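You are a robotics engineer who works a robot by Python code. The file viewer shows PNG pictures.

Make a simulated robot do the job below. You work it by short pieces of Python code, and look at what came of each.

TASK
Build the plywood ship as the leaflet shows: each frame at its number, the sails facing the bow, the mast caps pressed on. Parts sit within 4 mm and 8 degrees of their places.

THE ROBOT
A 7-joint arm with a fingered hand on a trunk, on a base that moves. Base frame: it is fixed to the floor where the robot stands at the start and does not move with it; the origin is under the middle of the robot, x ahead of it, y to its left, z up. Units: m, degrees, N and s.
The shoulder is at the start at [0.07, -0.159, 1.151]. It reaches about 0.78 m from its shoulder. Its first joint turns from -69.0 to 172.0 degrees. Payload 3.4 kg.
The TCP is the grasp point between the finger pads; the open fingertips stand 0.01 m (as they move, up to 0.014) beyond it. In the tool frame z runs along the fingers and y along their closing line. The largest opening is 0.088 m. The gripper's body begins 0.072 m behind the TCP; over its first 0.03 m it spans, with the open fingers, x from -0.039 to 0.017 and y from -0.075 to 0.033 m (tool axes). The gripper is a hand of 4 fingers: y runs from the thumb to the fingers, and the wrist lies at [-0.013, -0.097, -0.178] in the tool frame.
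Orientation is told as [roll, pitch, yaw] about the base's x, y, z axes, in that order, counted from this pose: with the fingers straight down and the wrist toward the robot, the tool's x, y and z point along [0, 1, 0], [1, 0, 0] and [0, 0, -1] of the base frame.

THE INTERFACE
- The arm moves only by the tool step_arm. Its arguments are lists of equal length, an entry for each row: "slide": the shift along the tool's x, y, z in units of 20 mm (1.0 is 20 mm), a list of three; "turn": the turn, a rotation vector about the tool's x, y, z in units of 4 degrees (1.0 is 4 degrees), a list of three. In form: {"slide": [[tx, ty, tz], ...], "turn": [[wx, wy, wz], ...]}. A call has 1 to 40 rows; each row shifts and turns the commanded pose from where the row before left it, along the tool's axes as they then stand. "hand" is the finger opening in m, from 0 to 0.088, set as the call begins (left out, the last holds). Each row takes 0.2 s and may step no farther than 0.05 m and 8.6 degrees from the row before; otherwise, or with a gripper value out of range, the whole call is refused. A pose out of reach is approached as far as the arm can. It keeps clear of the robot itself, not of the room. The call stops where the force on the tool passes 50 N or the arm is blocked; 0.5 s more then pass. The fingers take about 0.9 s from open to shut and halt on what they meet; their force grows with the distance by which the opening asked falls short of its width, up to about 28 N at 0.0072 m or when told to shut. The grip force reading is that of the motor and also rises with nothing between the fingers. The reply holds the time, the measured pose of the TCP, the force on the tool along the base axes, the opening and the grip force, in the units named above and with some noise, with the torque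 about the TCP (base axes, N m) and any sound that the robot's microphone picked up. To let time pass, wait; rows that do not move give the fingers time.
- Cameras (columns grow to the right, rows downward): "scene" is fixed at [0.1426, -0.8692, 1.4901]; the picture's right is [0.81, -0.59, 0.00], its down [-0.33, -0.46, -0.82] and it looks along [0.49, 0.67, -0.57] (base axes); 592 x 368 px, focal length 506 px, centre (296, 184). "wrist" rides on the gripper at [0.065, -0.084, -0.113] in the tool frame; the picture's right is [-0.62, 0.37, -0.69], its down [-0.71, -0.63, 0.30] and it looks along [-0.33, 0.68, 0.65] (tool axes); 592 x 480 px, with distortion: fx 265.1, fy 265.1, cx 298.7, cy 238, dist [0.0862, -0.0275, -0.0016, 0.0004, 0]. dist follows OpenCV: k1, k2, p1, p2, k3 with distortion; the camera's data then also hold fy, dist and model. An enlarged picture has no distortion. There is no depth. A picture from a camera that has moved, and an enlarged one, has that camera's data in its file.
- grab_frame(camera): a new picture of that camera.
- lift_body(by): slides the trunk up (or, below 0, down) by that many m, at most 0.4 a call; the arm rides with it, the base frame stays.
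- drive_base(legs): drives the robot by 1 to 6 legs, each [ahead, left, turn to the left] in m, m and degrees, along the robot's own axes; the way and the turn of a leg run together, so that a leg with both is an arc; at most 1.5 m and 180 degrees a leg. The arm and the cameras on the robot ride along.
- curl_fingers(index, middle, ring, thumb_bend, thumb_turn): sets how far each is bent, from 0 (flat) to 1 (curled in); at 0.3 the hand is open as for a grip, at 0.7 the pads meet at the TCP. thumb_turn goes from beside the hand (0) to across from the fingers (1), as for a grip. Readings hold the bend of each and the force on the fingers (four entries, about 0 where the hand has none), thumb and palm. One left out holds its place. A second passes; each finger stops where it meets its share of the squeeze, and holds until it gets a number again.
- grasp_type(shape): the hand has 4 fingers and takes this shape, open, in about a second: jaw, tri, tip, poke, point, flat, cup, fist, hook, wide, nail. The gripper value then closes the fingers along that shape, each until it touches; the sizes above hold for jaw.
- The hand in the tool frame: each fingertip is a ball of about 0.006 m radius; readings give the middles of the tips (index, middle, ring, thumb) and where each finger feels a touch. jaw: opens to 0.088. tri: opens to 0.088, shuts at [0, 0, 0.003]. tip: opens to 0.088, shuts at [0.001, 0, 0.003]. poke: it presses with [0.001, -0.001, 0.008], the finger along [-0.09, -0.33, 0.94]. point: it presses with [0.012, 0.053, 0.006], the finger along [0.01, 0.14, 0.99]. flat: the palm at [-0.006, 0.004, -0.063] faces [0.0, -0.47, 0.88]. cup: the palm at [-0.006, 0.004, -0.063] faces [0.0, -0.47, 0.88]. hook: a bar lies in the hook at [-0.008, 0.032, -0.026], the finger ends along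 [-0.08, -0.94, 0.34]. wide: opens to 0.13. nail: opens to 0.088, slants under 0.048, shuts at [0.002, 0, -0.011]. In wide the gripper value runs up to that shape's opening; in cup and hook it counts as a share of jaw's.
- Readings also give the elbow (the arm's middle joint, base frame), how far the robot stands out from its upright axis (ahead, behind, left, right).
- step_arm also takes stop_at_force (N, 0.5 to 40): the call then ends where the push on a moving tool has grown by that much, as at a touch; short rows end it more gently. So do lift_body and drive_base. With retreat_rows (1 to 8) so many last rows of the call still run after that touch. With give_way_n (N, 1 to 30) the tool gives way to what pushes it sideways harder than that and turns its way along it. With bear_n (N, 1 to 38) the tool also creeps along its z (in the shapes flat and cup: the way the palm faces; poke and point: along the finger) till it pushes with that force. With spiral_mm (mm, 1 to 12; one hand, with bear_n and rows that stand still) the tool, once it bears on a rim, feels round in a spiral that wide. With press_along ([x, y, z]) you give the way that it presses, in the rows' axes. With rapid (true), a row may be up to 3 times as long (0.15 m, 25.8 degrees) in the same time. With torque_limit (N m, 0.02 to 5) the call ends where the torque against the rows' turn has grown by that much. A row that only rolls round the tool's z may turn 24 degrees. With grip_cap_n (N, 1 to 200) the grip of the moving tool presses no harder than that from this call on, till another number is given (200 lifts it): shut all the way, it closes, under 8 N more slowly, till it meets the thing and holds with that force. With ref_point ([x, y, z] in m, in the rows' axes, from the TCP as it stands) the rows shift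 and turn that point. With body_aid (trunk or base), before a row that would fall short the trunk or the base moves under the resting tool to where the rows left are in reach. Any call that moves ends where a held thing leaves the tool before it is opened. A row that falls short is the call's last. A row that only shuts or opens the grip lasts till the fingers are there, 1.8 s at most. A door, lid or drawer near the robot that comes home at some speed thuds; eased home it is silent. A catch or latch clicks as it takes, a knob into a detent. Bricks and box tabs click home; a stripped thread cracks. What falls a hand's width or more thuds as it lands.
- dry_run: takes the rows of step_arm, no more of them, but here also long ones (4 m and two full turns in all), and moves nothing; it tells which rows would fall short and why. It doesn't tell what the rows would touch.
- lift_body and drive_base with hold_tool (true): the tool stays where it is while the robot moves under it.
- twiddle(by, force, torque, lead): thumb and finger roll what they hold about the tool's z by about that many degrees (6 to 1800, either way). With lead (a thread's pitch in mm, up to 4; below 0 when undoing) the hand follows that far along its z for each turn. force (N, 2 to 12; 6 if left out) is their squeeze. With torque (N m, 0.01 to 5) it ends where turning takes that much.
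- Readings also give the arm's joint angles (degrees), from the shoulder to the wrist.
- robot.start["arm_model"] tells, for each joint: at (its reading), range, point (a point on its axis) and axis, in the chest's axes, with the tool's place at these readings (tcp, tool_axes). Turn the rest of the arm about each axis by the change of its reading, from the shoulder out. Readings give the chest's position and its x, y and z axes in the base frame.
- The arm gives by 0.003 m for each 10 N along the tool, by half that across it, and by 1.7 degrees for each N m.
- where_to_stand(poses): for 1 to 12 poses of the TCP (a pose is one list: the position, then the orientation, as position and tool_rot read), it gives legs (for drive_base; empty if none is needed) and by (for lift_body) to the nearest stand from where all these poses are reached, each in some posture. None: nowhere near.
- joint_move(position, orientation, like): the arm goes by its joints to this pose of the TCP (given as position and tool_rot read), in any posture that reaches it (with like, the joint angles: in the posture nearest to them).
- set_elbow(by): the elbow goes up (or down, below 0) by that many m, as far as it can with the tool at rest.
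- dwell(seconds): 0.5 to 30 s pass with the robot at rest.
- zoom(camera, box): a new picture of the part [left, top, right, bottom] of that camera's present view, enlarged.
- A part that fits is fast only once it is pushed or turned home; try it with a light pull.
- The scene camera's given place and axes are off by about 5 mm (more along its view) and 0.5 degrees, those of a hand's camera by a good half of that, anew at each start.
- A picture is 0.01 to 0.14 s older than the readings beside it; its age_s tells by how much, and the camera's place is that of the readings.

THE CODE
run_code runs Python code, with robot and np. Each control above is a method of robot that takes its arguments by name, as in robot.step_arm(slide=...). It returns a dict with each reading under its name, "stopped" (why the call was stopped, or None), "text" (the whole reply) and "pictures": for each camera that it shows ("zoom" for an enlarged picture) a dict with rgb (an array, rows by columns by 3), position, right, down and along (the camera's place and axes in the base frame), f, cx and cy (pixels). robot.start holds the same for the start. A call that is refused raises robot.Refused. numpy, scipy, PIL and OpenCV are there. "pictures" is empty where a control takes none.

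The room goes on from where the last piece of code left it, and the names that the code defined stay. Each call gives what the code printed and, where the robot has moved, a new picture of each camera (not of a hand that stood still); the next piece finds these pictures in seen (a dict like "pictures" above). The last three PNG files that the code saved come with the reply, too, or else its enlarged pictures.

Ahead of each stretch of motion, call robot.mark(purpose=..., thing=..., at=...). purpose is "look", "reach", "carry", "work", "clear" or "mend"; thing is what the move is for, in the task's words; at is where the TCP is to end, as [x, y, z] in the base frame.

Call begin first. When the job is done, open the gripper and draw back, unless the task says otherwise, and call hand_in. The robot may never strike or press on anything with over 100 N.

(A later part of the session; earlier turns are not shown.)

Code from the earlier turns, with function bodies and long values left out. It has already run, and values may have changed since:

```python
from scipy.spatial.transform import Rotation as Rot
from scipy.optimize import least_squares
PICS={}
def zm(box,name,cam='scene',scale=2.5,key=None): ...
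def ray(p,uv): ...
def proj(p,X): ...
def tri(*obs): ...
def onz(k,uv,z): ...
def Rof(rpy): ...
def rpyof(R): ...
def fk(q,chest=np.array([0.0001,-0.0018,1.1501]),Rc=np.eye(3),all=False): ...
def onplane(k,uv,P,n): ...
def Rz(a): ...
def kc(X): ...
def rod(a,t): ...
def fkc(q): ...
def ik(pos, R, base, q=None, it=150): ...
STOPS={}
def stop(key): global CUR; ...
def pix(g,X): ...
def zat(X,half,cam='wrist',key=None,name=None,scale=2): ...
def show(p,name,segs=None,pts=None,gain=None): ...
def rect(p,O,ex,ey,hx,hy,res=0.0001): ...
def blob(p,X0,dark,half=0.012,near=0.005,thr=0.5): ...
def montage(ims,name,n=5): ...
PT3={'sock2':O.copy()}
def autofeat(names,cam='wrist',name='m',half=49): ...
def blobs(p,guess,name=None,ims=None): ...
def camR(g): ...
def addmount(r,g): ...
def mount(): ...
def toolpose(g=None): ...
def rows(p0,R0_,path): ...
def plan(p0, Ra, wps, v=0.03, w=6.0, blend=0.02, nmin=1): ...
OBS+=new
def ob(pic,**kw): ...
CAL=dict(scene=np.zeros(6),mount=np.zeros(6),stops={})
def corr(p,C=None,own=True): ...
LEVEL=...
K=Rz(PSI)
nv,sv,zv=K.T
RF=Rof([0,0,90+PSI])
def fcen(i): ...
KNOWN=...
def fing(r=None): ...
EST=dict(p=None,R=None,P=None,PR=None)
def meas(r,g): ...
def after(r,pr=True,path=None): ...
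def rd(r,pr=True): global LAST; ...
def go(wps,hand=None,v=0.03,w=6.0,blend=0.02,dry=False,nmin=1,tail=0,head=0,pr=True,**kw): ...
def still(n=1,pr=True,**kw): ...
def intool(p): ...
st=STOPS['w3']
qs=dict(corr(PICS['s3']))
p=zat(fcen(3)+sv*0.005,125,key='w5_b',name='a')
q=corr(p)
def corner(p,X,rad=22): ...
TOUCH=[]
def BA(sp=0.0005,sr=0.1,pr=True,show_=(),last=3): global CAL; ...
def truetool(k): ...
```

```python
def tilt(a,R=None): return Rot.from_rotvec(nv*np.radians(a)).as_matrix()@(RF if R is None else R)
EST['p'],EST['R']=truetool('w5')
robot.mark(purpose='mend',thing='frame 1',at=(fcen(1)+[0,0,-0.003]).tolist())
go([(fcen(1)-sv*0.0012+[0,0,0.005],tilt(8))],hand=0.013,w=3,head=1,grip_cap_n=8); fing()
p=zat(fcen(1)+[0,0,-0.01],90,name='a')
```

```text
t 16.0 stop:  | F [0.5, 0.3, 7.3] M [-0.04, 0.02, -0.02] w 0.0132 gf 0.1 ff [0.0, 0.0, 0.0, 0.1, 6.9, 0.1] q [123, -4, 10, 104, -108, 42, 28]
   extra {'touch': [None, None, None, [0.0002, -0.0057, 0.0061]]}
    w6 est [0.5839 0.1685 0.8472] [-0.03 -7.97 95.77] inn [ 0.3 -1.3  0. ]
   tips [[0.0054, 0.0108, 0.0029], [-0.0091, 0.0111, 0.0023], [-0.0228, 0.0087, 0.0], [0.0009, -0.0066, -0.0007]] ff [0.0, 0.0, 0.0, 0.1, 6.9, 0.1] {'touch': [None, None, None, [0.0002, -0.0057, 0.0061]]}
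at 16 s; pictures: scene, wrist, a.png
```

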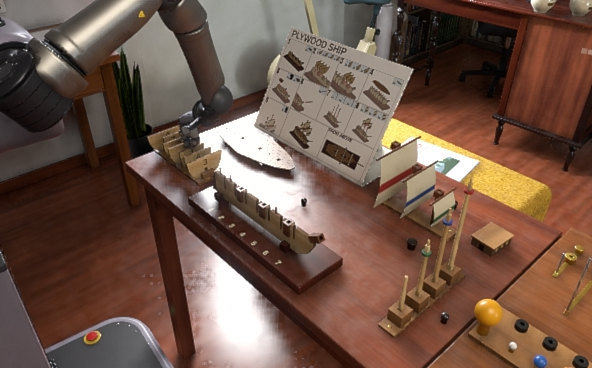

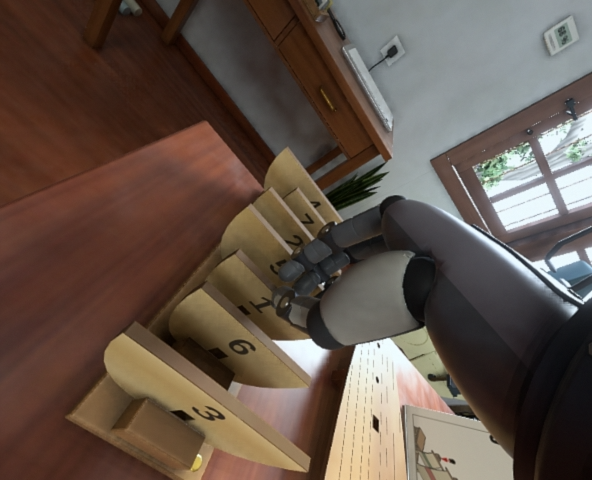

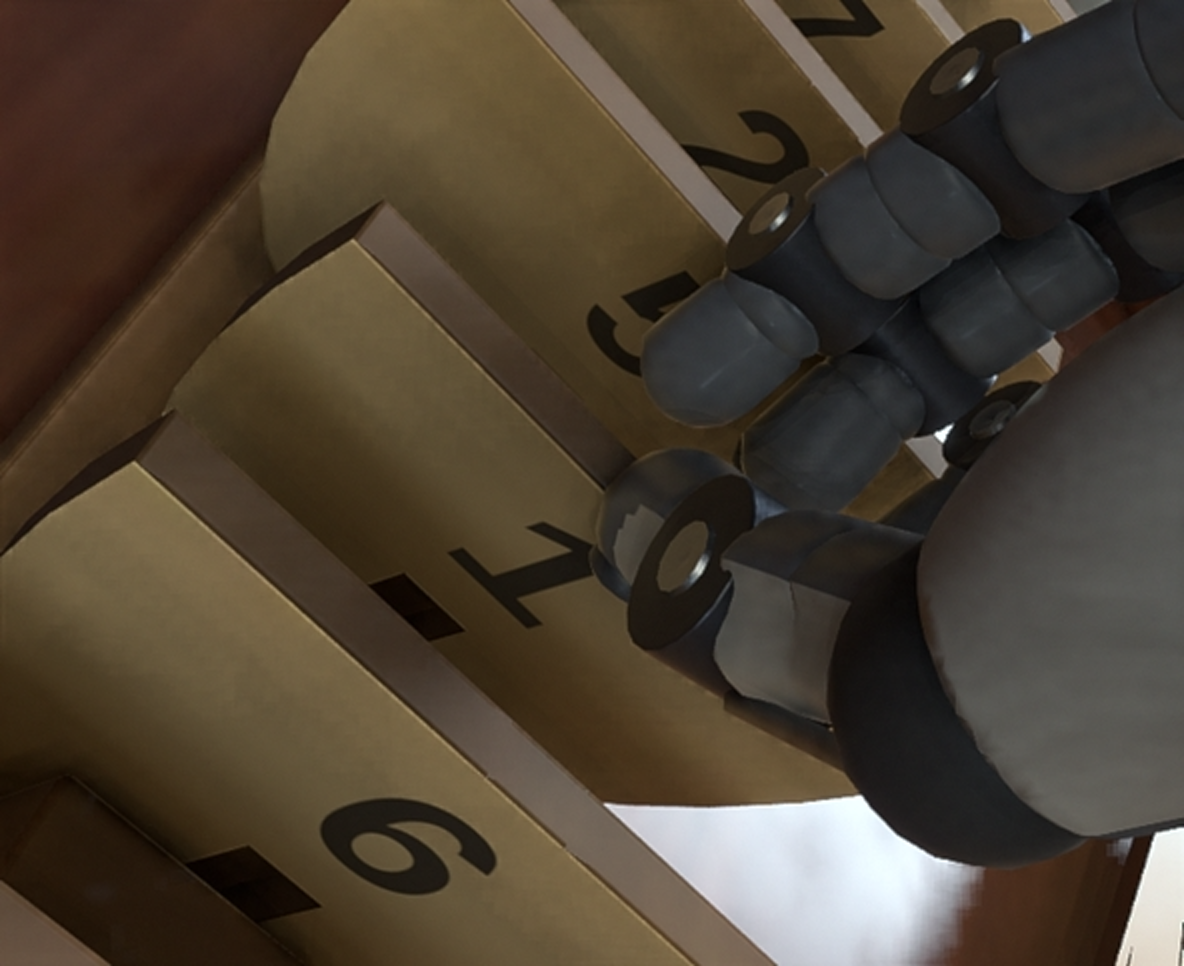

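```python
go([(EST['p']+[0,0,0.007]+sv*0.001,None)],v=0.004); fing()
p=zat(fcen(1)+[0,0,-0.01],100,name='a',key='w7_a')
q=corr(p);print([(n,proj(q,PT3[n]).round(0)) for n in ['f1a','f6a','f5a','f2a']])
```

```text
t 17.1 stop:  | F [0.0, 0.4, 0.7] M [0.0, 0.04, 0.0] w 0.0139 gf 0.0 ff [0.1, 0.0, 0.0, 0.0, 0.0, 0.1] q [124, -5, 10, 105, -108, 42, 28]
    w7 est [0.5834 0.1696 0.8536] [ 0.01 -7.99 95.78] inn [-1.5  0.6 -1.8]
   tips [[0.0051, 0.0119, 0.0038], [-0.0092, 0.0124, 0.0034], [-0.0231, 0.0133, -0.0001], [-0.0002, -0.0121, 0.002]] ff [0.1, 0.0, 0.0, 0.0, 0.0, 0.1] {}
[('f1a', array([394., 255.])), ('f6a', array([180., 483.])), ('f5a', array([458.,  -6.])), ('f2a', array([ 584., -119.]))]
at 17 s; pictures: scene, wrist, a.png
```

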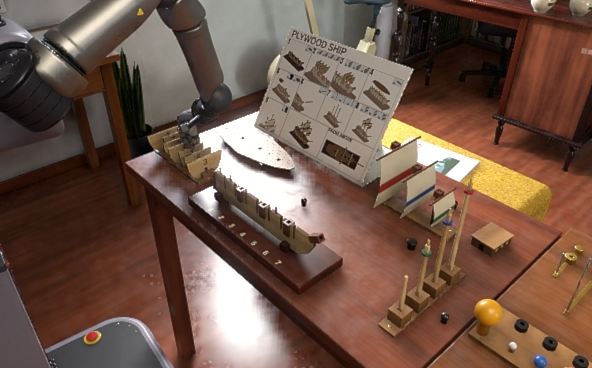

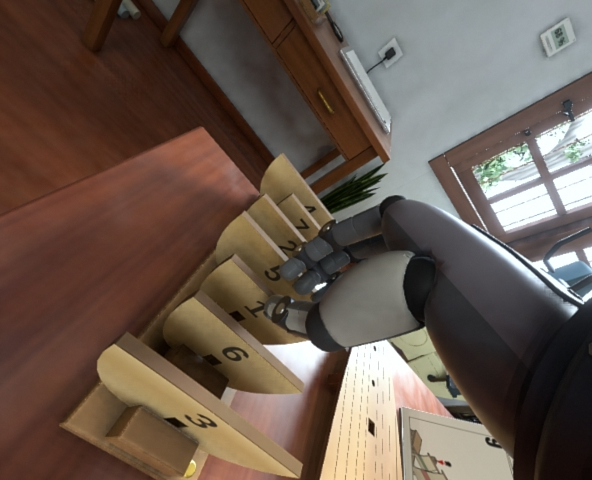

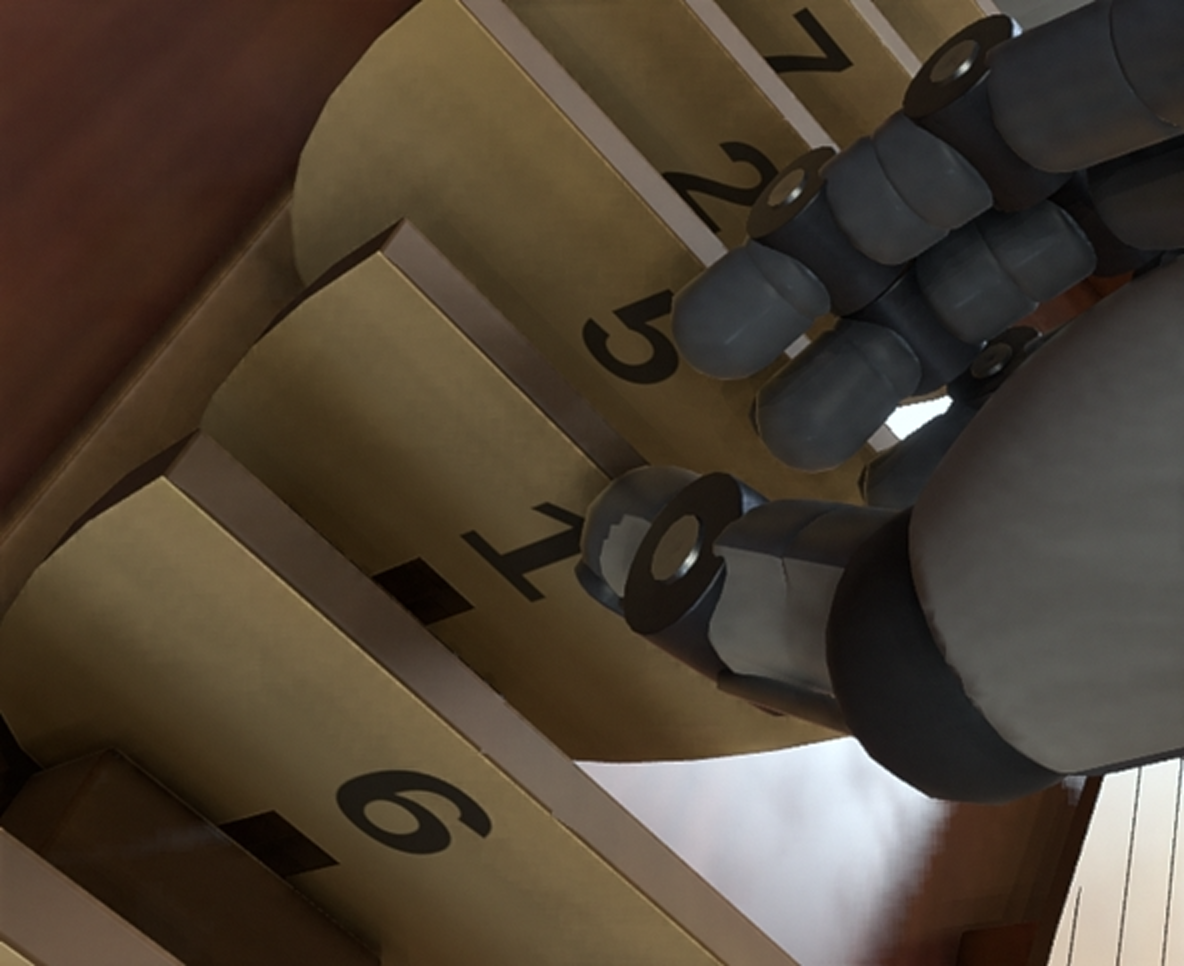

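```python
robot.mark(purpose='reach',thing='frame 1',at=(fcen(1)+[0,0,-0.003]).tolist())
go([(fcen(1)-sv*0.0015+[0,0,0.006],tilt(8)),(fcen(1)-sv*0.0015+[0,0,-0.0035],None)],v=0.003,blend=0.001,stop_at_force=2.5); fing()
p=zat(fcen(1)+[0,0,-0.01],100,name='a',key='w8_a')
```

```text
t 19.0 stop:  | F [0.2, -0.2, 0.9] M [0.02, -0.06, 0.02] w 0.0145 gf 0.0 ff [0.0, 0.2, 0.1, 0.0, 0.0, 0.1] q [121, -5, 10, 103, -107, 41, 27]
    w8 est [0.584  0.1687 0.8382] [-0.   -7.99 95.73] inn [ 0.6  0.7 -2.1]
   tips [[0.0051, 0.0119, 0.0038], [-0.0083, 0.0124, 0.004], [-0.0231, 0.0133, -0.0001], [0.0004, -0.0131, 0.0013]] ff [0.0, 0.2, 0.1, 0.0, 0.0, 0.1] {}
at 19 s; pictures: scene, wrist, a.png
```

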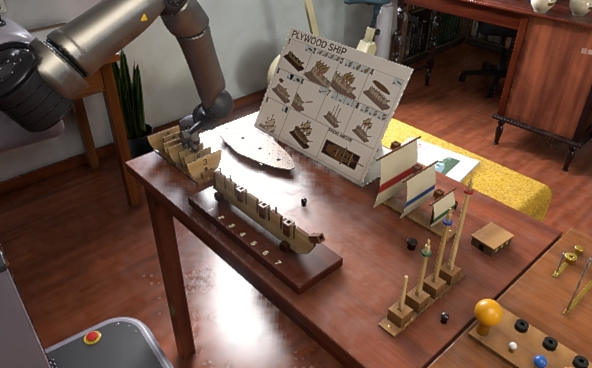

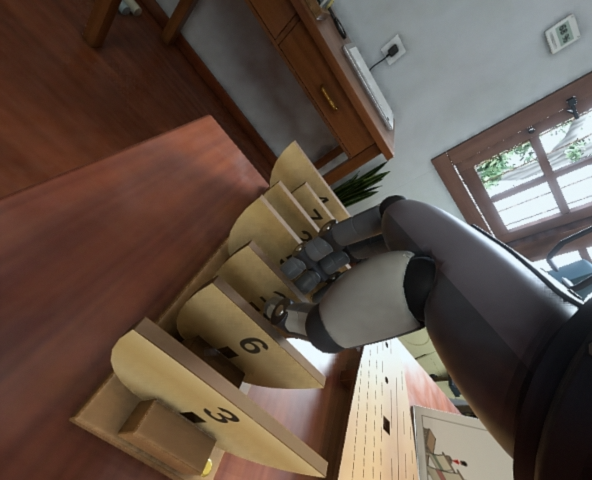

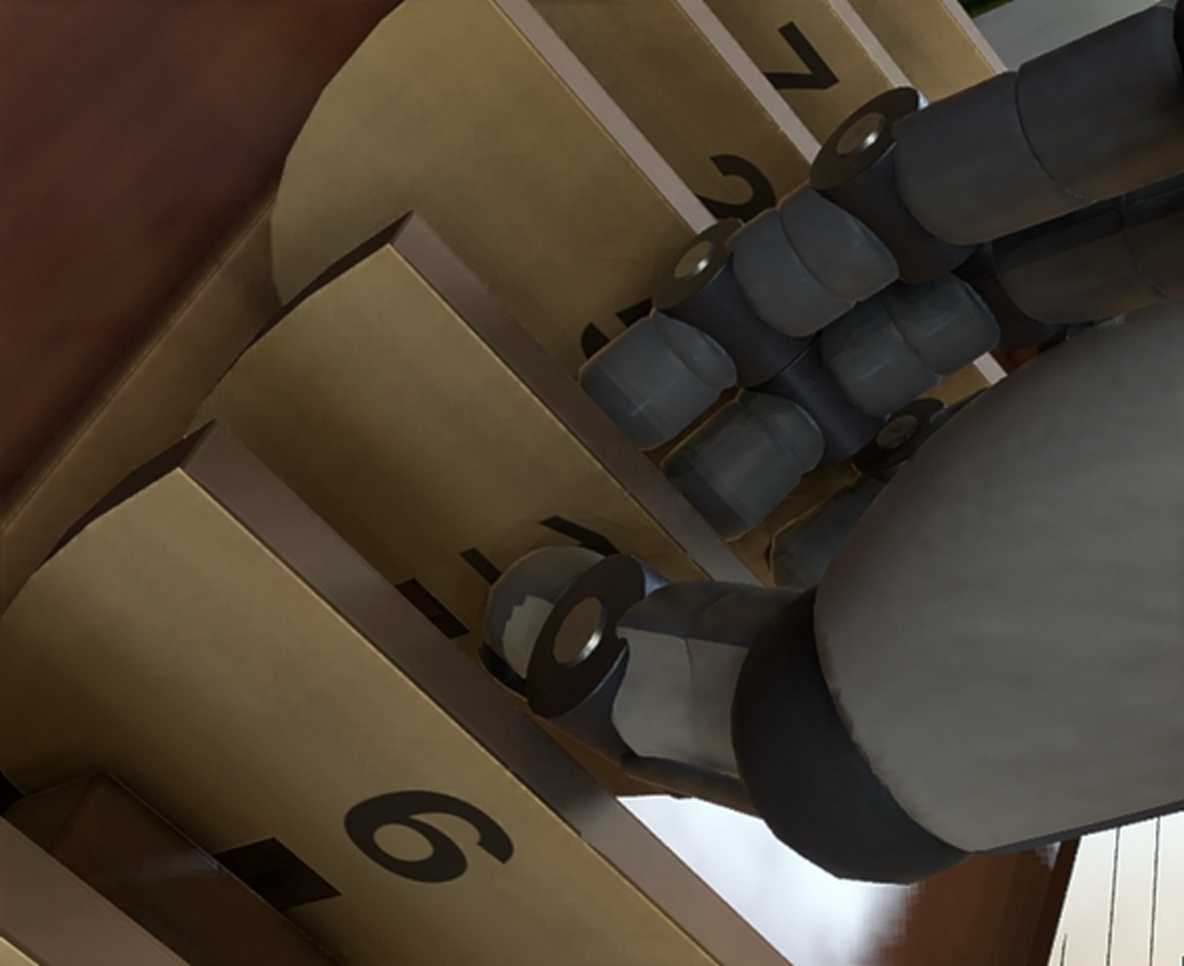

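```python
still(1,hand=0.0,grip_cap_n=8); fing()
p=zat(fcen(1)+[0,0,-0.01],100,name='a',key='w9_a')
```

```text
t 20.3 stop:  | F [0.5, 0.1, -1.0] M [-0.04, -0.04, 0.07] w 0.0025 gf 7.7 ff [3.0, 1.9, 3.2, 0.0, 7.8, 0.1] q [121, -5, 10, 103, -107, 41, 27]
   extra {'mean force': [0.03, 0.25, 0.15], 'touch': [[0.0047, 0.0011, 0.0021], [-0.0095, 0.0005, 0.0022], [-0.023, 0.0011, 0.0008], [-0.0003, -0.0044, 0.0026]]}
    w9 est [0.5841 0.1689 0.8379] [ 0.   -7.97 95.78] inn [ 0.4  1.1 -1.4]
   tips [[0.0053, 0.0054, 0.0035], [-0.0095, 0.0049, 0.0033], [-0.0227, 0.0039, 0.0007], [-0.0005, -0.0075, 0.0021]] ff [3.0, 1.9, 3.2, 0.0, 7.8, 0.1] {'touch': [[0.0047, 0.0011, 0.0021], [-0.0095, 0.0005, 0.0022], [-0.023, 0.0011, 0.0008], [-0.0003, -0.0044, 0.0026]]}
at 20 s; pictures: scene, wrist, a.png
```

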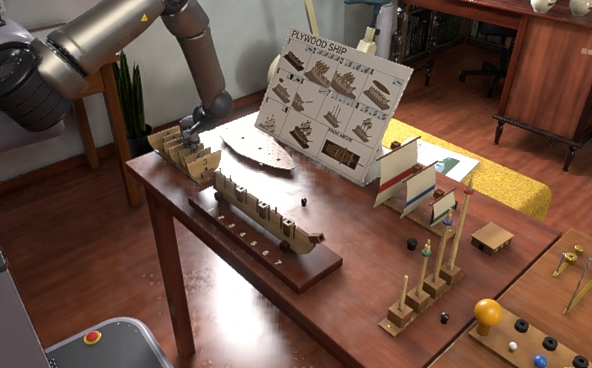

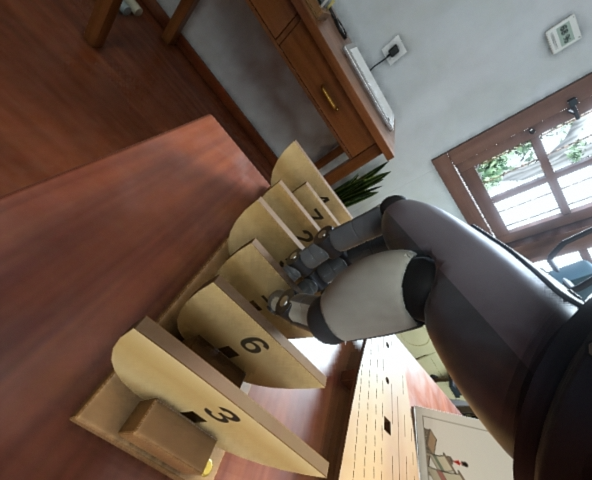

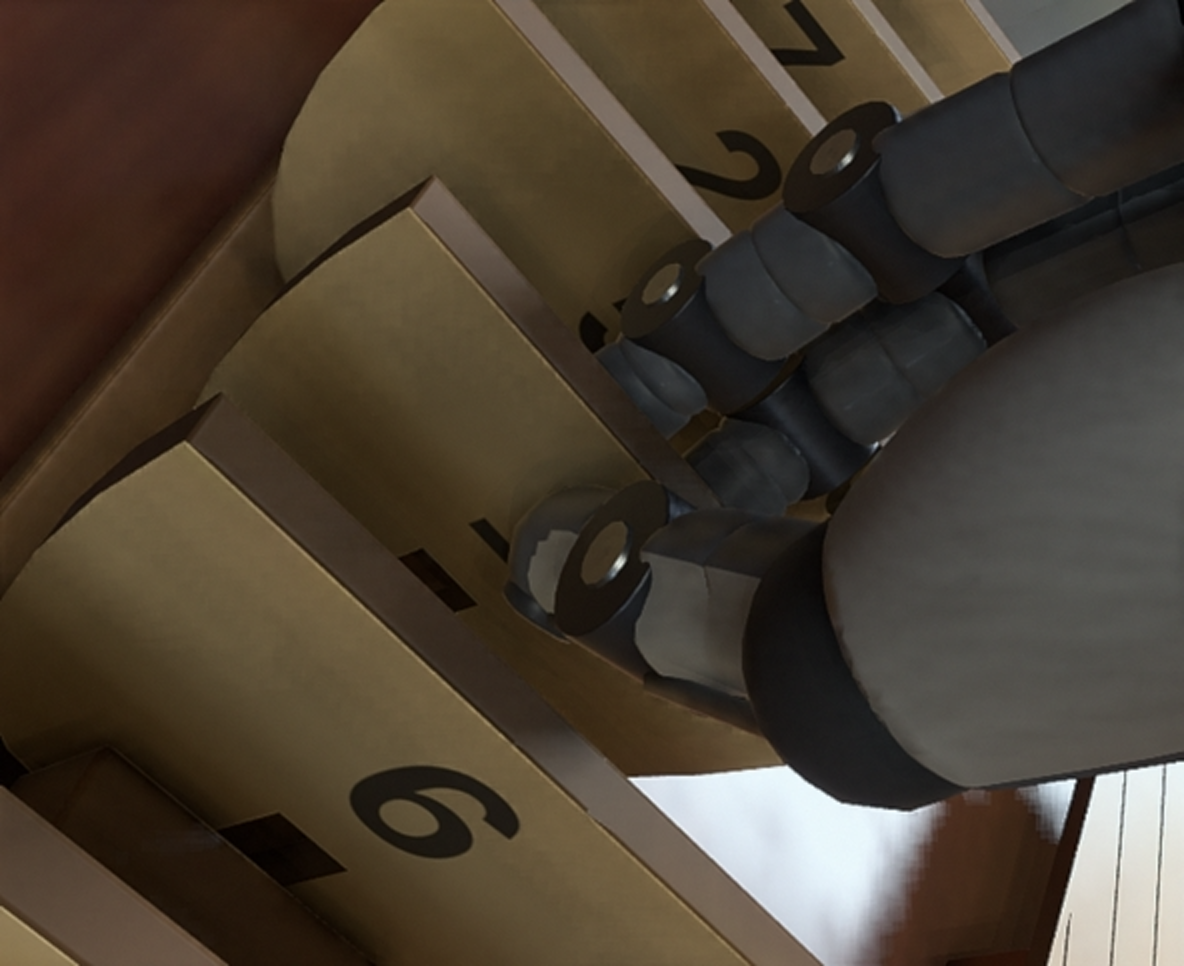

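```python
def slot(i): return PT3['sock2']+sv*(4.5-i)*0.03795
robot.mark(purpose='carry',thing='frame 1',at=(slot(1)+[0,0,0.01]).tolist())
p0=EST['p'].copy()
go([(p0+[0,0,0.03],None),(p0+[0,0,0.075],tilt(4))],v=0.012); fing()
p=zat(EST['p']+[0,0,-0.02],110,name='a',key='w10_a')
```

```text
t 22.6 stop:  | F [-0.1, -0.1, -0.2] M [0.0, 0.01, 0.01] w 0.0023 gf 7.8 ff [4.2, 1.6, 1.0, 0.0, 6.9, 0.0] q [137, -9, 9, 110, -112, 44, 39]
   extra {'touch': [[0.0054, 0.0032, 0.0025], [-0.0087, 0.0004, 0.0027], [-0.0223, -0.0019, 0.0], [0.0005, -0.0026, 0.0021]]}
    w10 est [0.5838 0.1687 0.9127] [ 0.07 -4.05 95.5 ] inn [-0.8 -0.7 -0.5]
   tips [[0.0055, 0.0059, 0.003], [-0.0089, 0.0047, 0.0034], [-0.0235, 0.0023, 0.0], [0.0011, -0.0081, 0.0017]] ff [4.2, 1.6, 1.0, 0.0, 6.9, 0.0] {'touch': [[0.0054, 0.0032, 0.0025], [-0.0087, 0.0004, 0.0027], [-0.0223, -0.0019, 0.0], [0.0005, -0.0026, 0.0021]]}
at 23 s; pictures: scene, wrist, a.png
```

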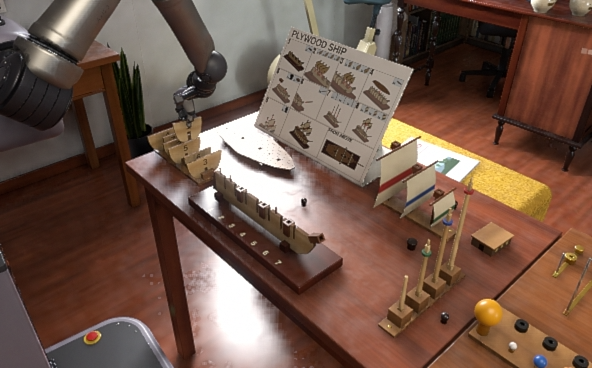

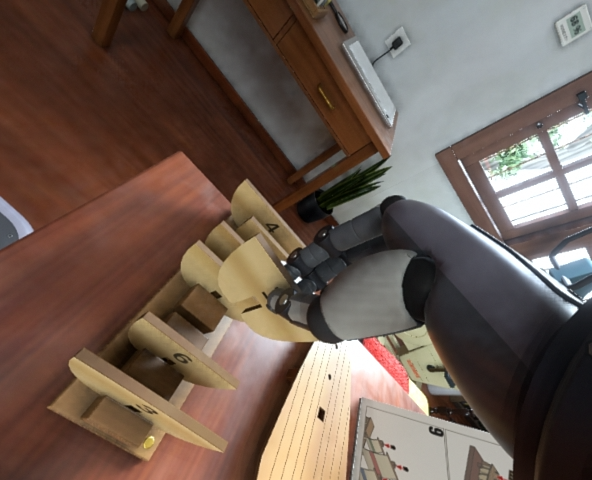

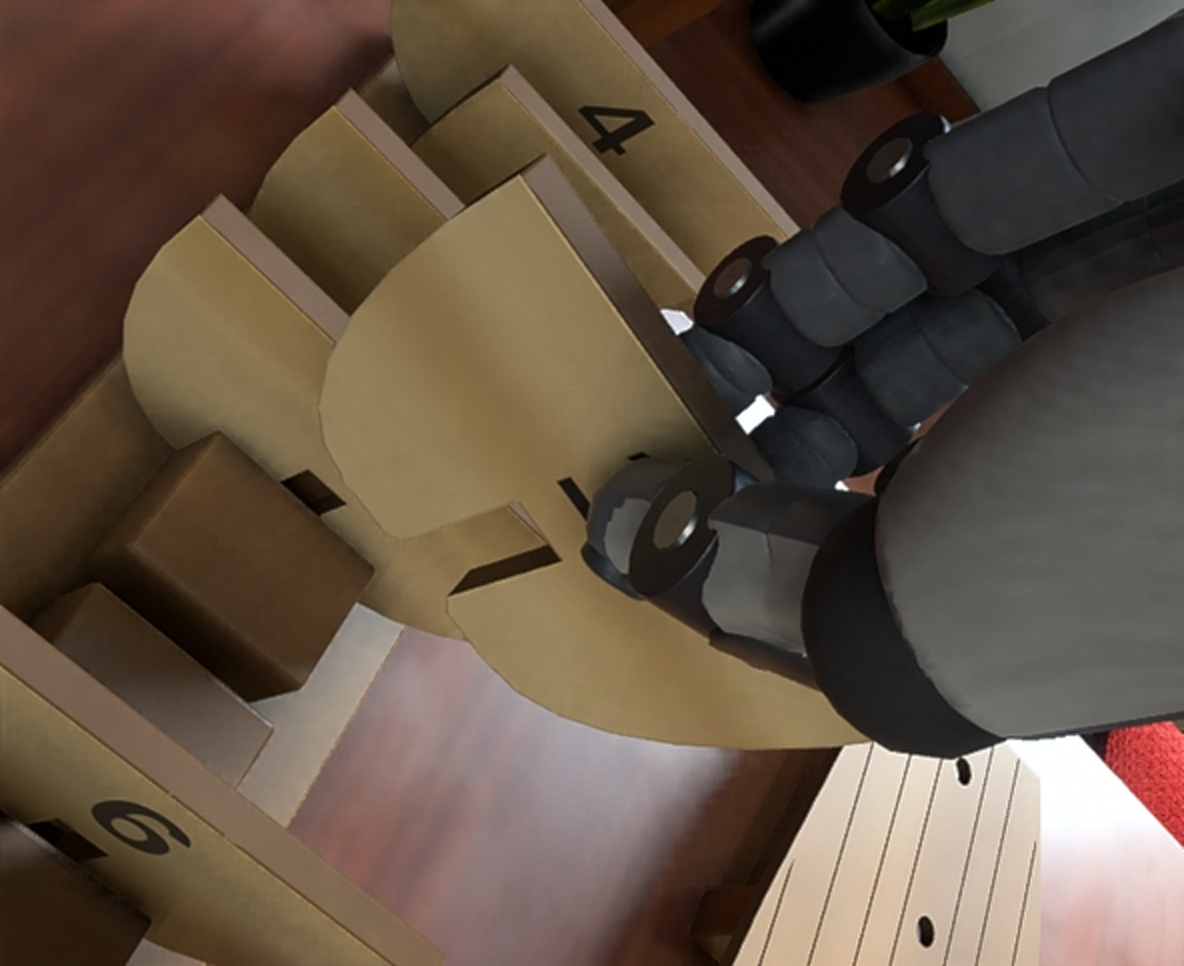

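```python
p=zat(EST['p']+[0,0,-0.025],30,cam='scene',key='s10',name='b')
p=zat(EST['p']+[0,0,-0.03],55,key='w10_b',name='a')
```

```text
at 23 s; pictures: b.png, a.png
```

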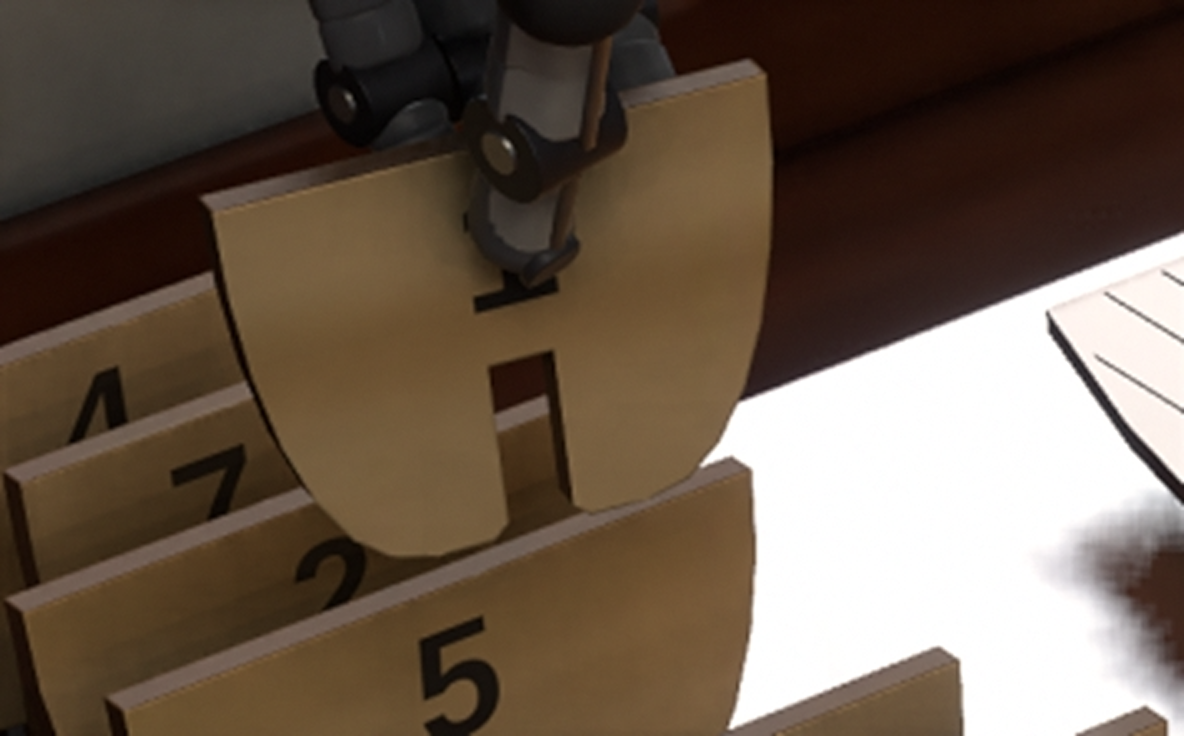

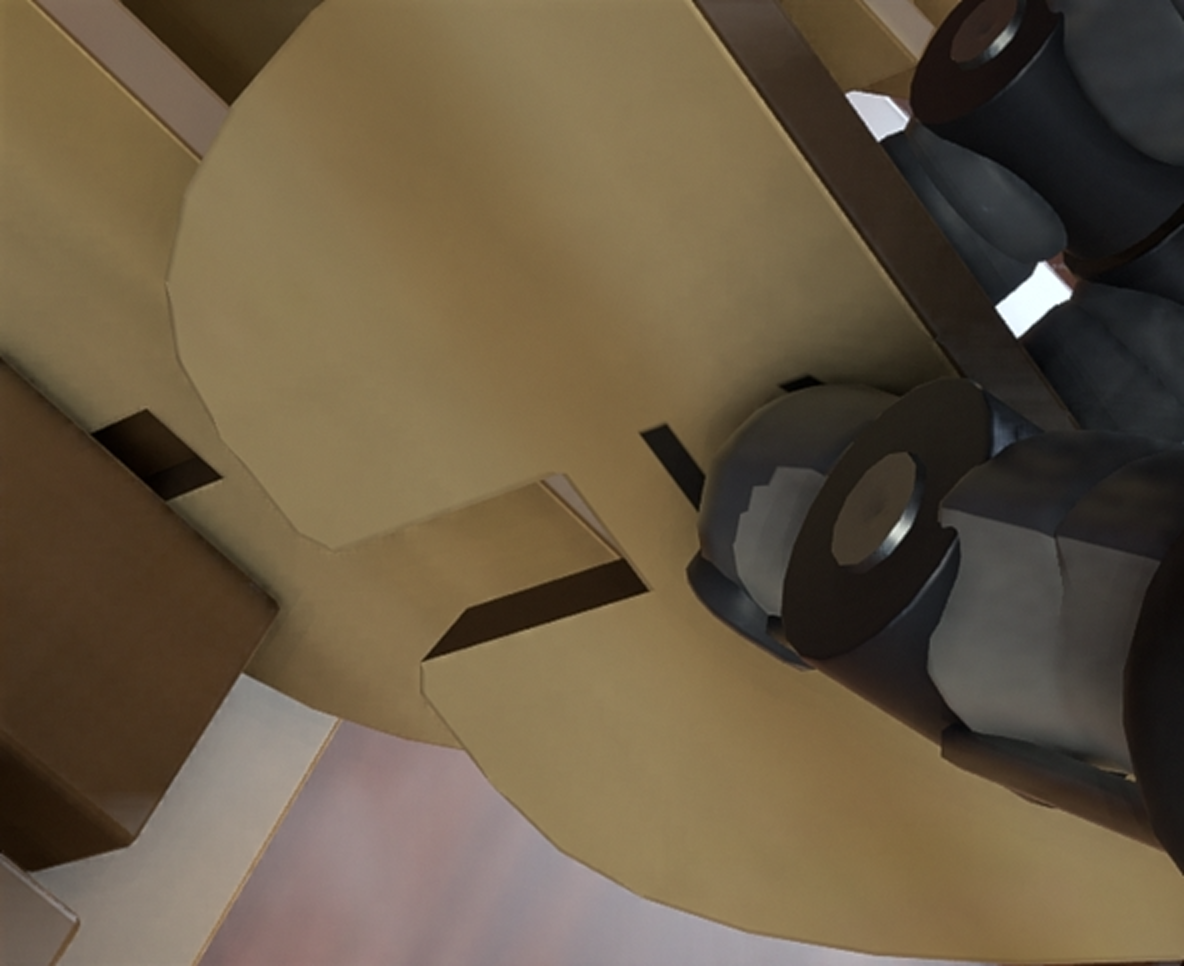

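```python
def scene_intool(p,stopk=None):
    st=STOPS[stopk or CUR]; q=dict(corr(p)); q['position']=st['R'].T@(q['position']-st['p'])
    for k in('right','down','along'): q[k]=st['R'].T@q[k]
    return q
def T_(p): 
    p=PICS[p] if isinstance(p,str) else p
    return intool(p) if p['cam']=='wrist' else scene_intool(p)
def fitbody(obs,model,R0_,t0,sh0={},shsig={},pri=None,offsig=0.0007,rsig=30,tsig=0.05,pr=True):
    # obs: [(pic in some frame, is_scene, {name:uv})]; model(shape)->dict of points; returns R,t,shape
    ks=list(shsig)
    def un(x):
        sh=dict(sh0); 
        for i,k in enumerate(ks): sh[k]=sh0[k]+x[9+i]
        return Rot.from_rotvec(x[3:6]).as_matrix()@R0_,t0+x[:3],sh
    def f(x):
        R,t,sh=un(x);M=model(sh);out=[]
        for q,sc,d in obs:
            for n,uv in d.items(): out.append((proj(q,R@M[n]+t+(x[6:9] if sc else 0))-uv)/(q['scale']*max(0.9,q['f']*(0.0003 if sc else 0.0008))))
        out+=[x[6:9]/offsig,x[3:6]/np.radians(rsig),x[:3]/tsig,[x[9+i]/shsig[k] for i,k in enumerate(ks)]]
        if pri: out.append(pri(R,t,sh))
        return np.concatenate(out)
    s=least_squares(f,np.zeros(9+len(ks)),x_scale=0.001);R,t,sh=un(s.x);sd=np.sqrt(np.diag(np.linalg.inv(s.jac.T@s.jac)))
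    no=2*sum(len(d) for _,_,d in obs)
    if pr: print('fit t',(t*1000).round(2),'sd',(sd[:3]*1000).round(2),'drot',np.degrees(s.x[3:6]).round(2),'sd',np.degrees(sd[3:6]).round(2),'off',(s.x[6:9]*1000).round(1),{k:round(sh[k]*1000,2) for k in ks},'rms',s.fun[:no].std().round(2),'max',np.abs(s.fun[:no]).max().round(1))
    return R,t,sh
def fmodel(sh):
    W,a,h1,h2,H,c=[sh[k] for k in('W','a','h1','h2','H','c')];e=0.0025
    return {k:np.array(v) for k,v in dict(TL=(-W/2,-e,0),TLb=(-W/2,e,0),TR=(W/2,-e,0),TRb=(W/2,e,0),SL=(-a,-e,-h1),SR=(a,-e,-h1),CL=(-a,-e,-h2),CR=(a,-e,-h2),CRb=(a,e,-h2),BL=(-a-c,-e,-H),BR=(a+c,-e,-H)).items()}
RFK=RF.T@K   # upright frame's axes in the tool frame
FSH=dict(W=0.0718,a=0.0043,h1=0.03,h2=0.055,H=0.057,c=0.002)
def touchpri(R,t,sh):
    T=LAST['touch']; out=[]
    for i,sg in enumerate([1,1,1,-1]):
        if T[i] is not None: out.append(((R.T@(np.array(T[i])-t))[1]-sg*0.002)/0.0008)
    return out
obs=[(T_('w10_a'),0,dict(TL=(523,174),TLb=(546,154))),(T_('w10_b'),0,dict(SL=(565,474),SR=(650,591),CR=(423,661),BR=(422,693),CL=(333,551),BL=(300,534),CRb=(468,608))),(T_('s10'),1,dict(TL=(214,211),TR=(766,72),SL=(489,367),SR=(552,351),CL=(508,523),CR=(575,505),BR=(592,514),BL=(497,542)))]
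Rh,th,sh=fitbody(obs,fmodel,RFK,np.array([0,0,-0.004]),FSH,dict(W=0.0003,a=.002,h1=.005,h2=.005,H=.005,c=.002),pri=touchpri)
Rh,th,sh=fitbody(obs[:2],fmodel,RFK,np.array([0,0,-0.004]),sh,{},pri=touchpri)
Rh,th,sh=fitbody(obs,fmodel,RFK,np.array([0,0,-0.004]),FSH,dict(W=0.0003,a=.002,h1=.005,h2=.005,H=.005,c=.002))
```

```text
fit t [ 0.78  0.75 -6.44] sd [0.21 0.32 0.48] drot [ 3.97 -0.43 10.31] sd [0.51 0.29 0.52] off [0.3 0.1 0.1] {'W': np.float64(71.83), 'a': np.float64(4.36), 'h1': np.float64(30.22), 'h2': np.float64(52.59), 'H': np.float64(54.49), 'c': np.float64(2.02)} rms 0.66 max 1.6
fit t [ 0.79  0.72 -6.48] sd [0.18 0.32 0.46] drot [ 3.96 -0.41 10.28] sd [0.25 0.17 0.45] off [0. 0. 0.] {} rms 0.84 max 1.6
fit t [ 0.62  1.06 -6.07] sd [0.33 0.6  0.75] drot [ 4.19 -0.38 10.26] sd [0.63 0.31 0.55] off [0.3 0.1 0. ] {'W': np.float64(71.9), 'a': np.float64(4.37), 'h1': np.float64(30.19), 'h2': np.float64(52.5), 'H': np.float64(54.4), 'c': np.float64(2.02)} rms 0.65 max 1.6
at 23 s; pictures: none, as the robot has not moved
```

```python
FSH.update({k:sh[k] for k in('a','h1','h2','H','c')})
Rh,th,sh=fitbody(obs,fmodel,RFK,np.array([0,0,-0.004]),FSH,{},pri=touchpri,pr=False)
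def tool_for(X,Robj=None):
    R=(K if Robj is None else Robj)@Rh.T; return np.array(X)-R@th,R
a=tool_for(slot(1)+[0,0,0.080]+sv*0.03);b=tool_for(slot(1)+[0,0,0.076]);c=tool_for(slot(1)+[0,0,0.059])
print(c[0],rpyof(c[1]))
go([a,b,c],dry=True)
go([a,b,c],v=0.025,blend=0.008); fing()
p=zat(slot(1)+[0,0,0.02],110,name='a',key=CUR+'_a')
```

```text
[ 0.568  -0.0393  0.9229] [  0.0293  -4.0727 105.9592]
10 every row is in reach

t 25.6 stop:  | F [-0.2, -0.2, -0.6] M [0.0, 0.01, 0.0] w 0.0023 gf 8.2 ff [4.4, 1.7, 1.0, 0.1, 7.0, 0.0] q [137, 7, -17, 107, -136, 65, 24]
   extra {'touch': [[0.0064, 0.0032, 0.0021], [-0.0089, -0.0008, 0.0033], [-0.0222, -0.0024, 0.0007], [0.0, -0.0036, 0.002]]}
    w11 est [ 0.5679 -0.0391  0.9235] [  0.15  -4.   105.8 ] inn [-0.2  0.4  1. ]
   tips [[0.0055, 0.0059, 0.003], [-0.0089, 0.0047, 0.0034], [-0.0235, 0.0023, 0.0], [0.0011, -0.0081, 0.0017]] ff [4.4, 1.7, 1.0, 0.1, 7.0, 0.0] {'touch': [[0.0064, 0.0032, 0.0021], [-0.0089, -0.0008, 0.0033], [-0.0222, -0.0024, 0.0007], [0.0, -0.0036, 0.002]]}
at 26 s; pictures: scene, wrist, a.png
```

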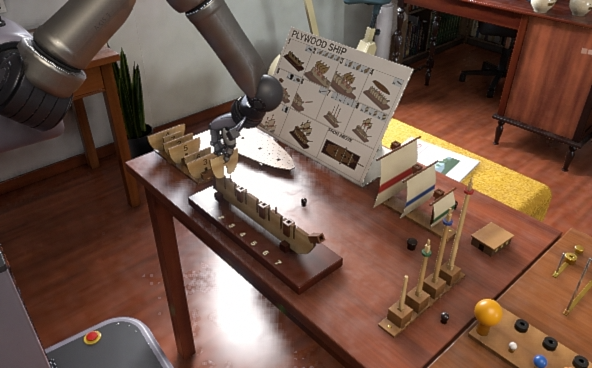

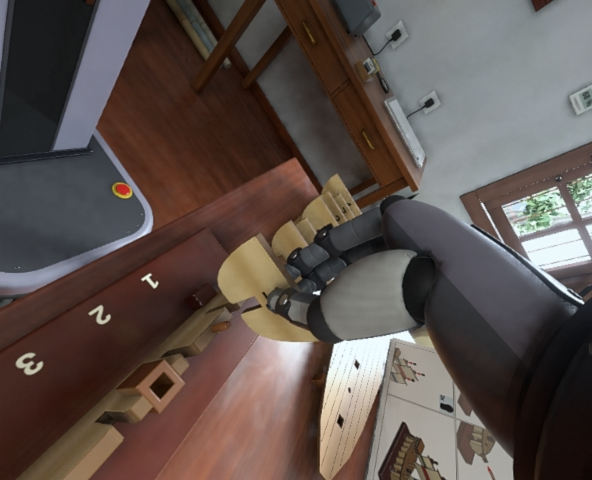

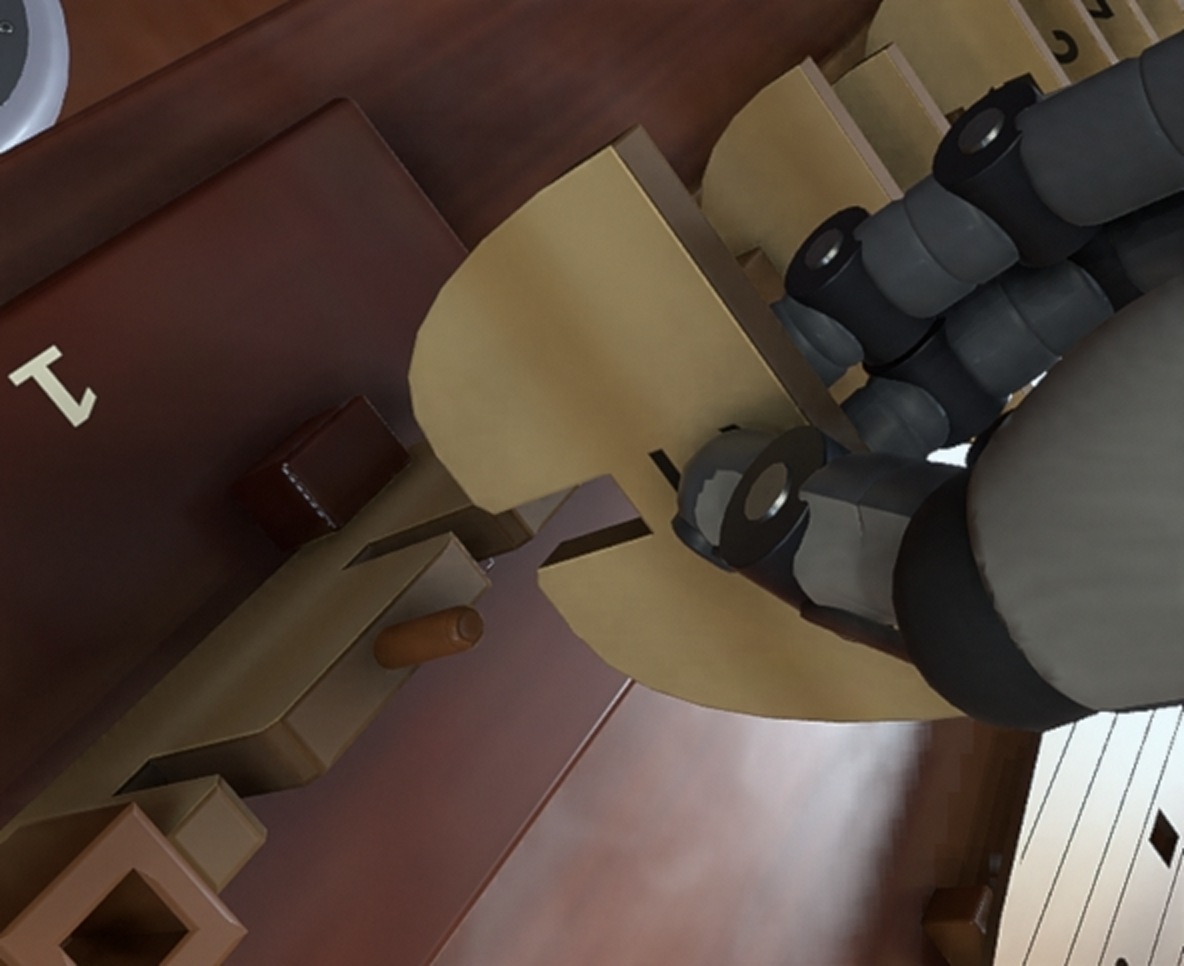

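```python
def feats(names,name='m',half=49):
    ims=[];new=[]
    for n in names:
        p=zat(PT3[n],half)
        if p is None: continue
        o=blobs(p,{n:PT3[n]},ims=ims); new+=o
        print(n,((onz(corr(p),o[0][2],PT3[n][2])-PT3[n])*1000).round(1)[:2],end='; ')
    print()
    if name: montage(ims,name,8)
    return new
new=feats(['n1','n2','n3','sock1']); OBS+=new
ob('w11_a',f3a=(803,65),f6a=(886,48))
ob('w10_a',f5a=(201,215),f2a=(336,103),f7a=(498,77))
BA(sp=0.0007,show_=['sock1','sock2','sock3'])
def keelsegs(slots=range(1,8),t=0.0038,hw=0.003,d=0.030):
    S_=[]
    for i in slots:
        c=slot(i)
        for sg in(-1,1):
            for tt in (-t,t):
                a=c+nv*tt+sv*sg*hw
                if tt<0: S_.append((a-zv*0.002,a-zv*d))
                S_.append((a-zv*0.002,a+sv*sg*0.002)); S_.append((a+sv*sg*0.002,a+sv*sg*0.0075))
            S_.append((c-nv*t+sv*sg*(hw+0.002),c+nv*t+sv*sg*(hw+0.002)))
        S_.append((c-nv*t-sv*hw-zv*d,c-nv*t+sv*hw-zv*d))
    return S_
def fsegs(R,t,sh):
    M=fmodel(sh); return [(R@M[a]+t,R@M[b]+t) for a,b in [('TL','TR'),('TL','TLb'),('SL','SR'),('SL','CL'),('SR','CR'),('CL','BL'),('CR','BR'),('CR','CRb')]]
tp,tR=truetool(CUR)
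p=zat(slot(1)-sv*0.015,60,key='w11_b'); show(corr(p),'a',segs=keelsegs([1,2])+fsegs(tR@Rh,tR@th+tp,FSH))
print('frame in keel coords',K.T@(tR@th+tp-slot(1))*1000,np.degrees(Rot.from_matrix(K.T@tR@Rh).as_rotvec()))
```

```text
n1 [-0.4  0.8]; n2 [-0.3  1. ]; n3 [-0.4  1.1]; sock1 [-0.7  0.7]; 
scene [-0.72  4.   -2.67  0.12  0.43 -0.03] mount [-0.94 -1.5   1.74  0.33 -0.02 -0.1 ] sd [0.47 0.42 0.58 0.09 0.09 0.09] touch [0.1 1. ]
w5 [ 0.41 -1.38  0.56  0.02  0.01 -0.01] tcp [0.5843 0.17   0.8461]
w10 [ 0.5   0.78  1.35 -0.02  0.03 -0.04] tcp [0.5836 0.1687 0.9125]
w11 [ 0.37 -0.83  0.27 -0.03  0.04  0.02] tcp [ 0.5679 -0.0392  0.9241]
rms 0.41 []
sock1 [ 0.5724 -0.0957  0.8706] [0.68 0.65 0.87]
sock2 [ 0.58   -0.1714  0.8706] [0.77 0.55 0.86]
sock3 [ 0.5876 -0.2471  0.8706] [0.84 0.53 0.86]
frame in keel coords [ 0.2208  0.1004 59.973 ] [-0.1666  0.1562 -0.134 ]
at 26 s; pictures: m.png, a.png
```

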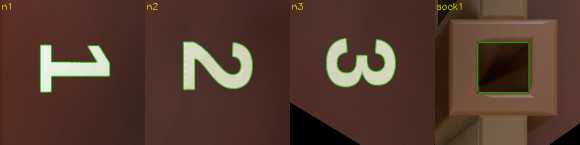

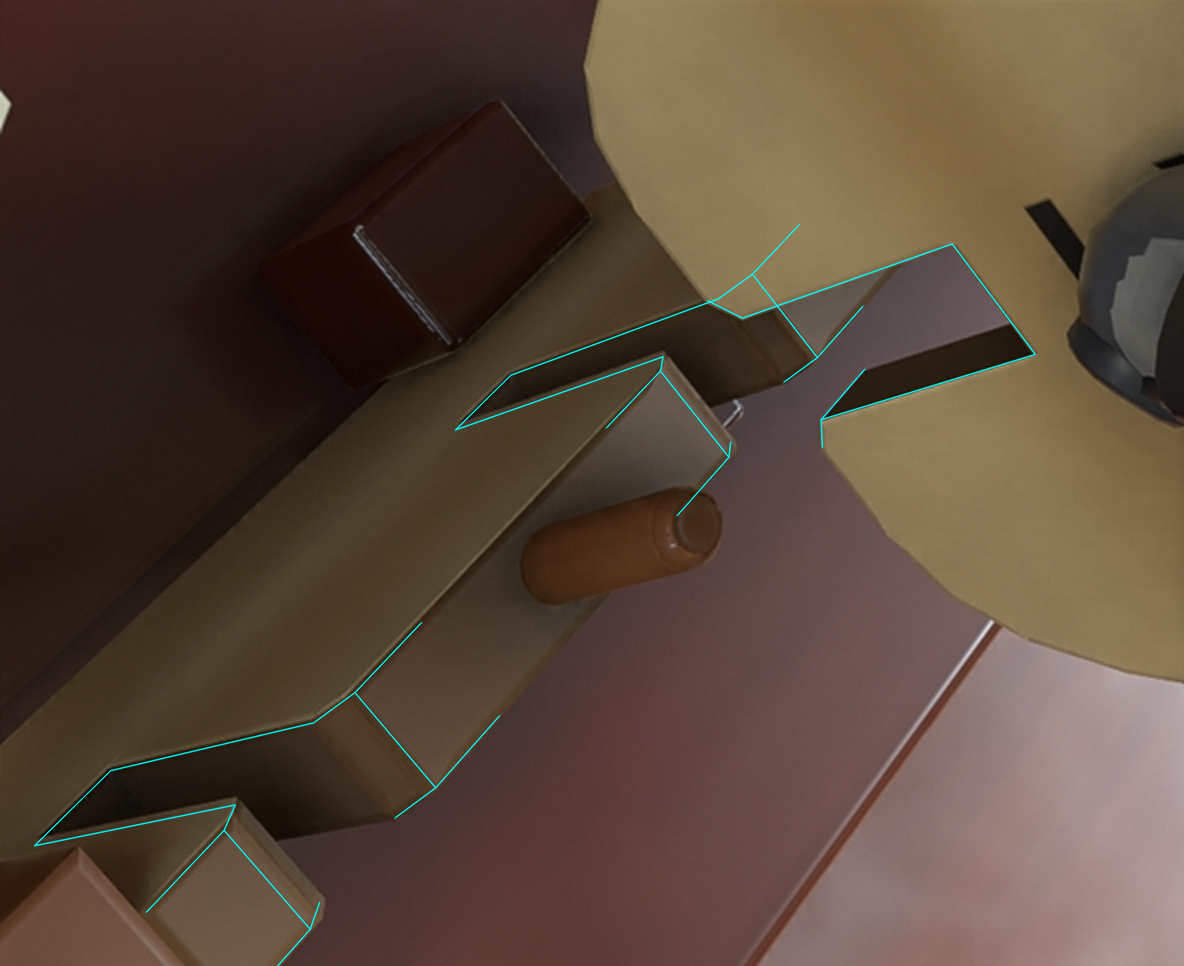

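```python
EST['p'],EST['R']=truetool(CUR); EST['P']=np.eye(3)*0.00025**2; EST['PR']=0.05**2
a=tool_for(slot(1)+[0,0,0.056]); b=tool_for(slot(1)+[0,0,0.017])
go([a,b],v=0.005,blend=0.001,stop_at_force=3); fing()
print('frame in keel coords',K.T@(EST['R']@th+EST['p']-slot(1))*1000)
p=zat(slot(1)+[0,0,0.0],110,name='a',key=CUR+'_a')
```

```text
t 28.6 stop: stopped in row 11: the force on the tool changed by as much as was asked; the commanded po | F [1.4, 0.7, -0.3] M [-0.06, 0.07, 0.0] w 0.0024 gf 7.8 ff [4.2, 3.2, 1.1, 0.0, 9.0, 0.0] q [130, 10, -14, 105, -135, 60, 21]
   extra {'touch': [[0.0057, 0.0041, 0.0024], [-0.008, 0.0004, 0.0021], [-0.0217, -0.002, -0.0009], [-0.0001, -0.0053, 0.0005]]}
    w12 est [ 0.5676 -0.0393  0.8817] [ -0.    -4.17 105.93] inn [-0.4  0.3  0. ]
   tips [[0.005, 0.0071, 0.0032], [-0.0089, 0.0047, 0.0034], [-0.0235, 0.0023, 0.0], [0.0015, -0.0077, 0.0017]] ff [4.2, 3.2, 1.1, 0.0, 9.0, 0.0] {'touch': [[0.0057, 0.0041, 0.0024], [-0.008, 0.0004, 0.0021], [-0.0217, -0.002, -0.0009], [-0.0001, -0.0053, 0.0005]]}
frame in keel coords [-0.0782  0.0649 17.5752]
at 29 s; pictures: scene, wrist, a.png
```

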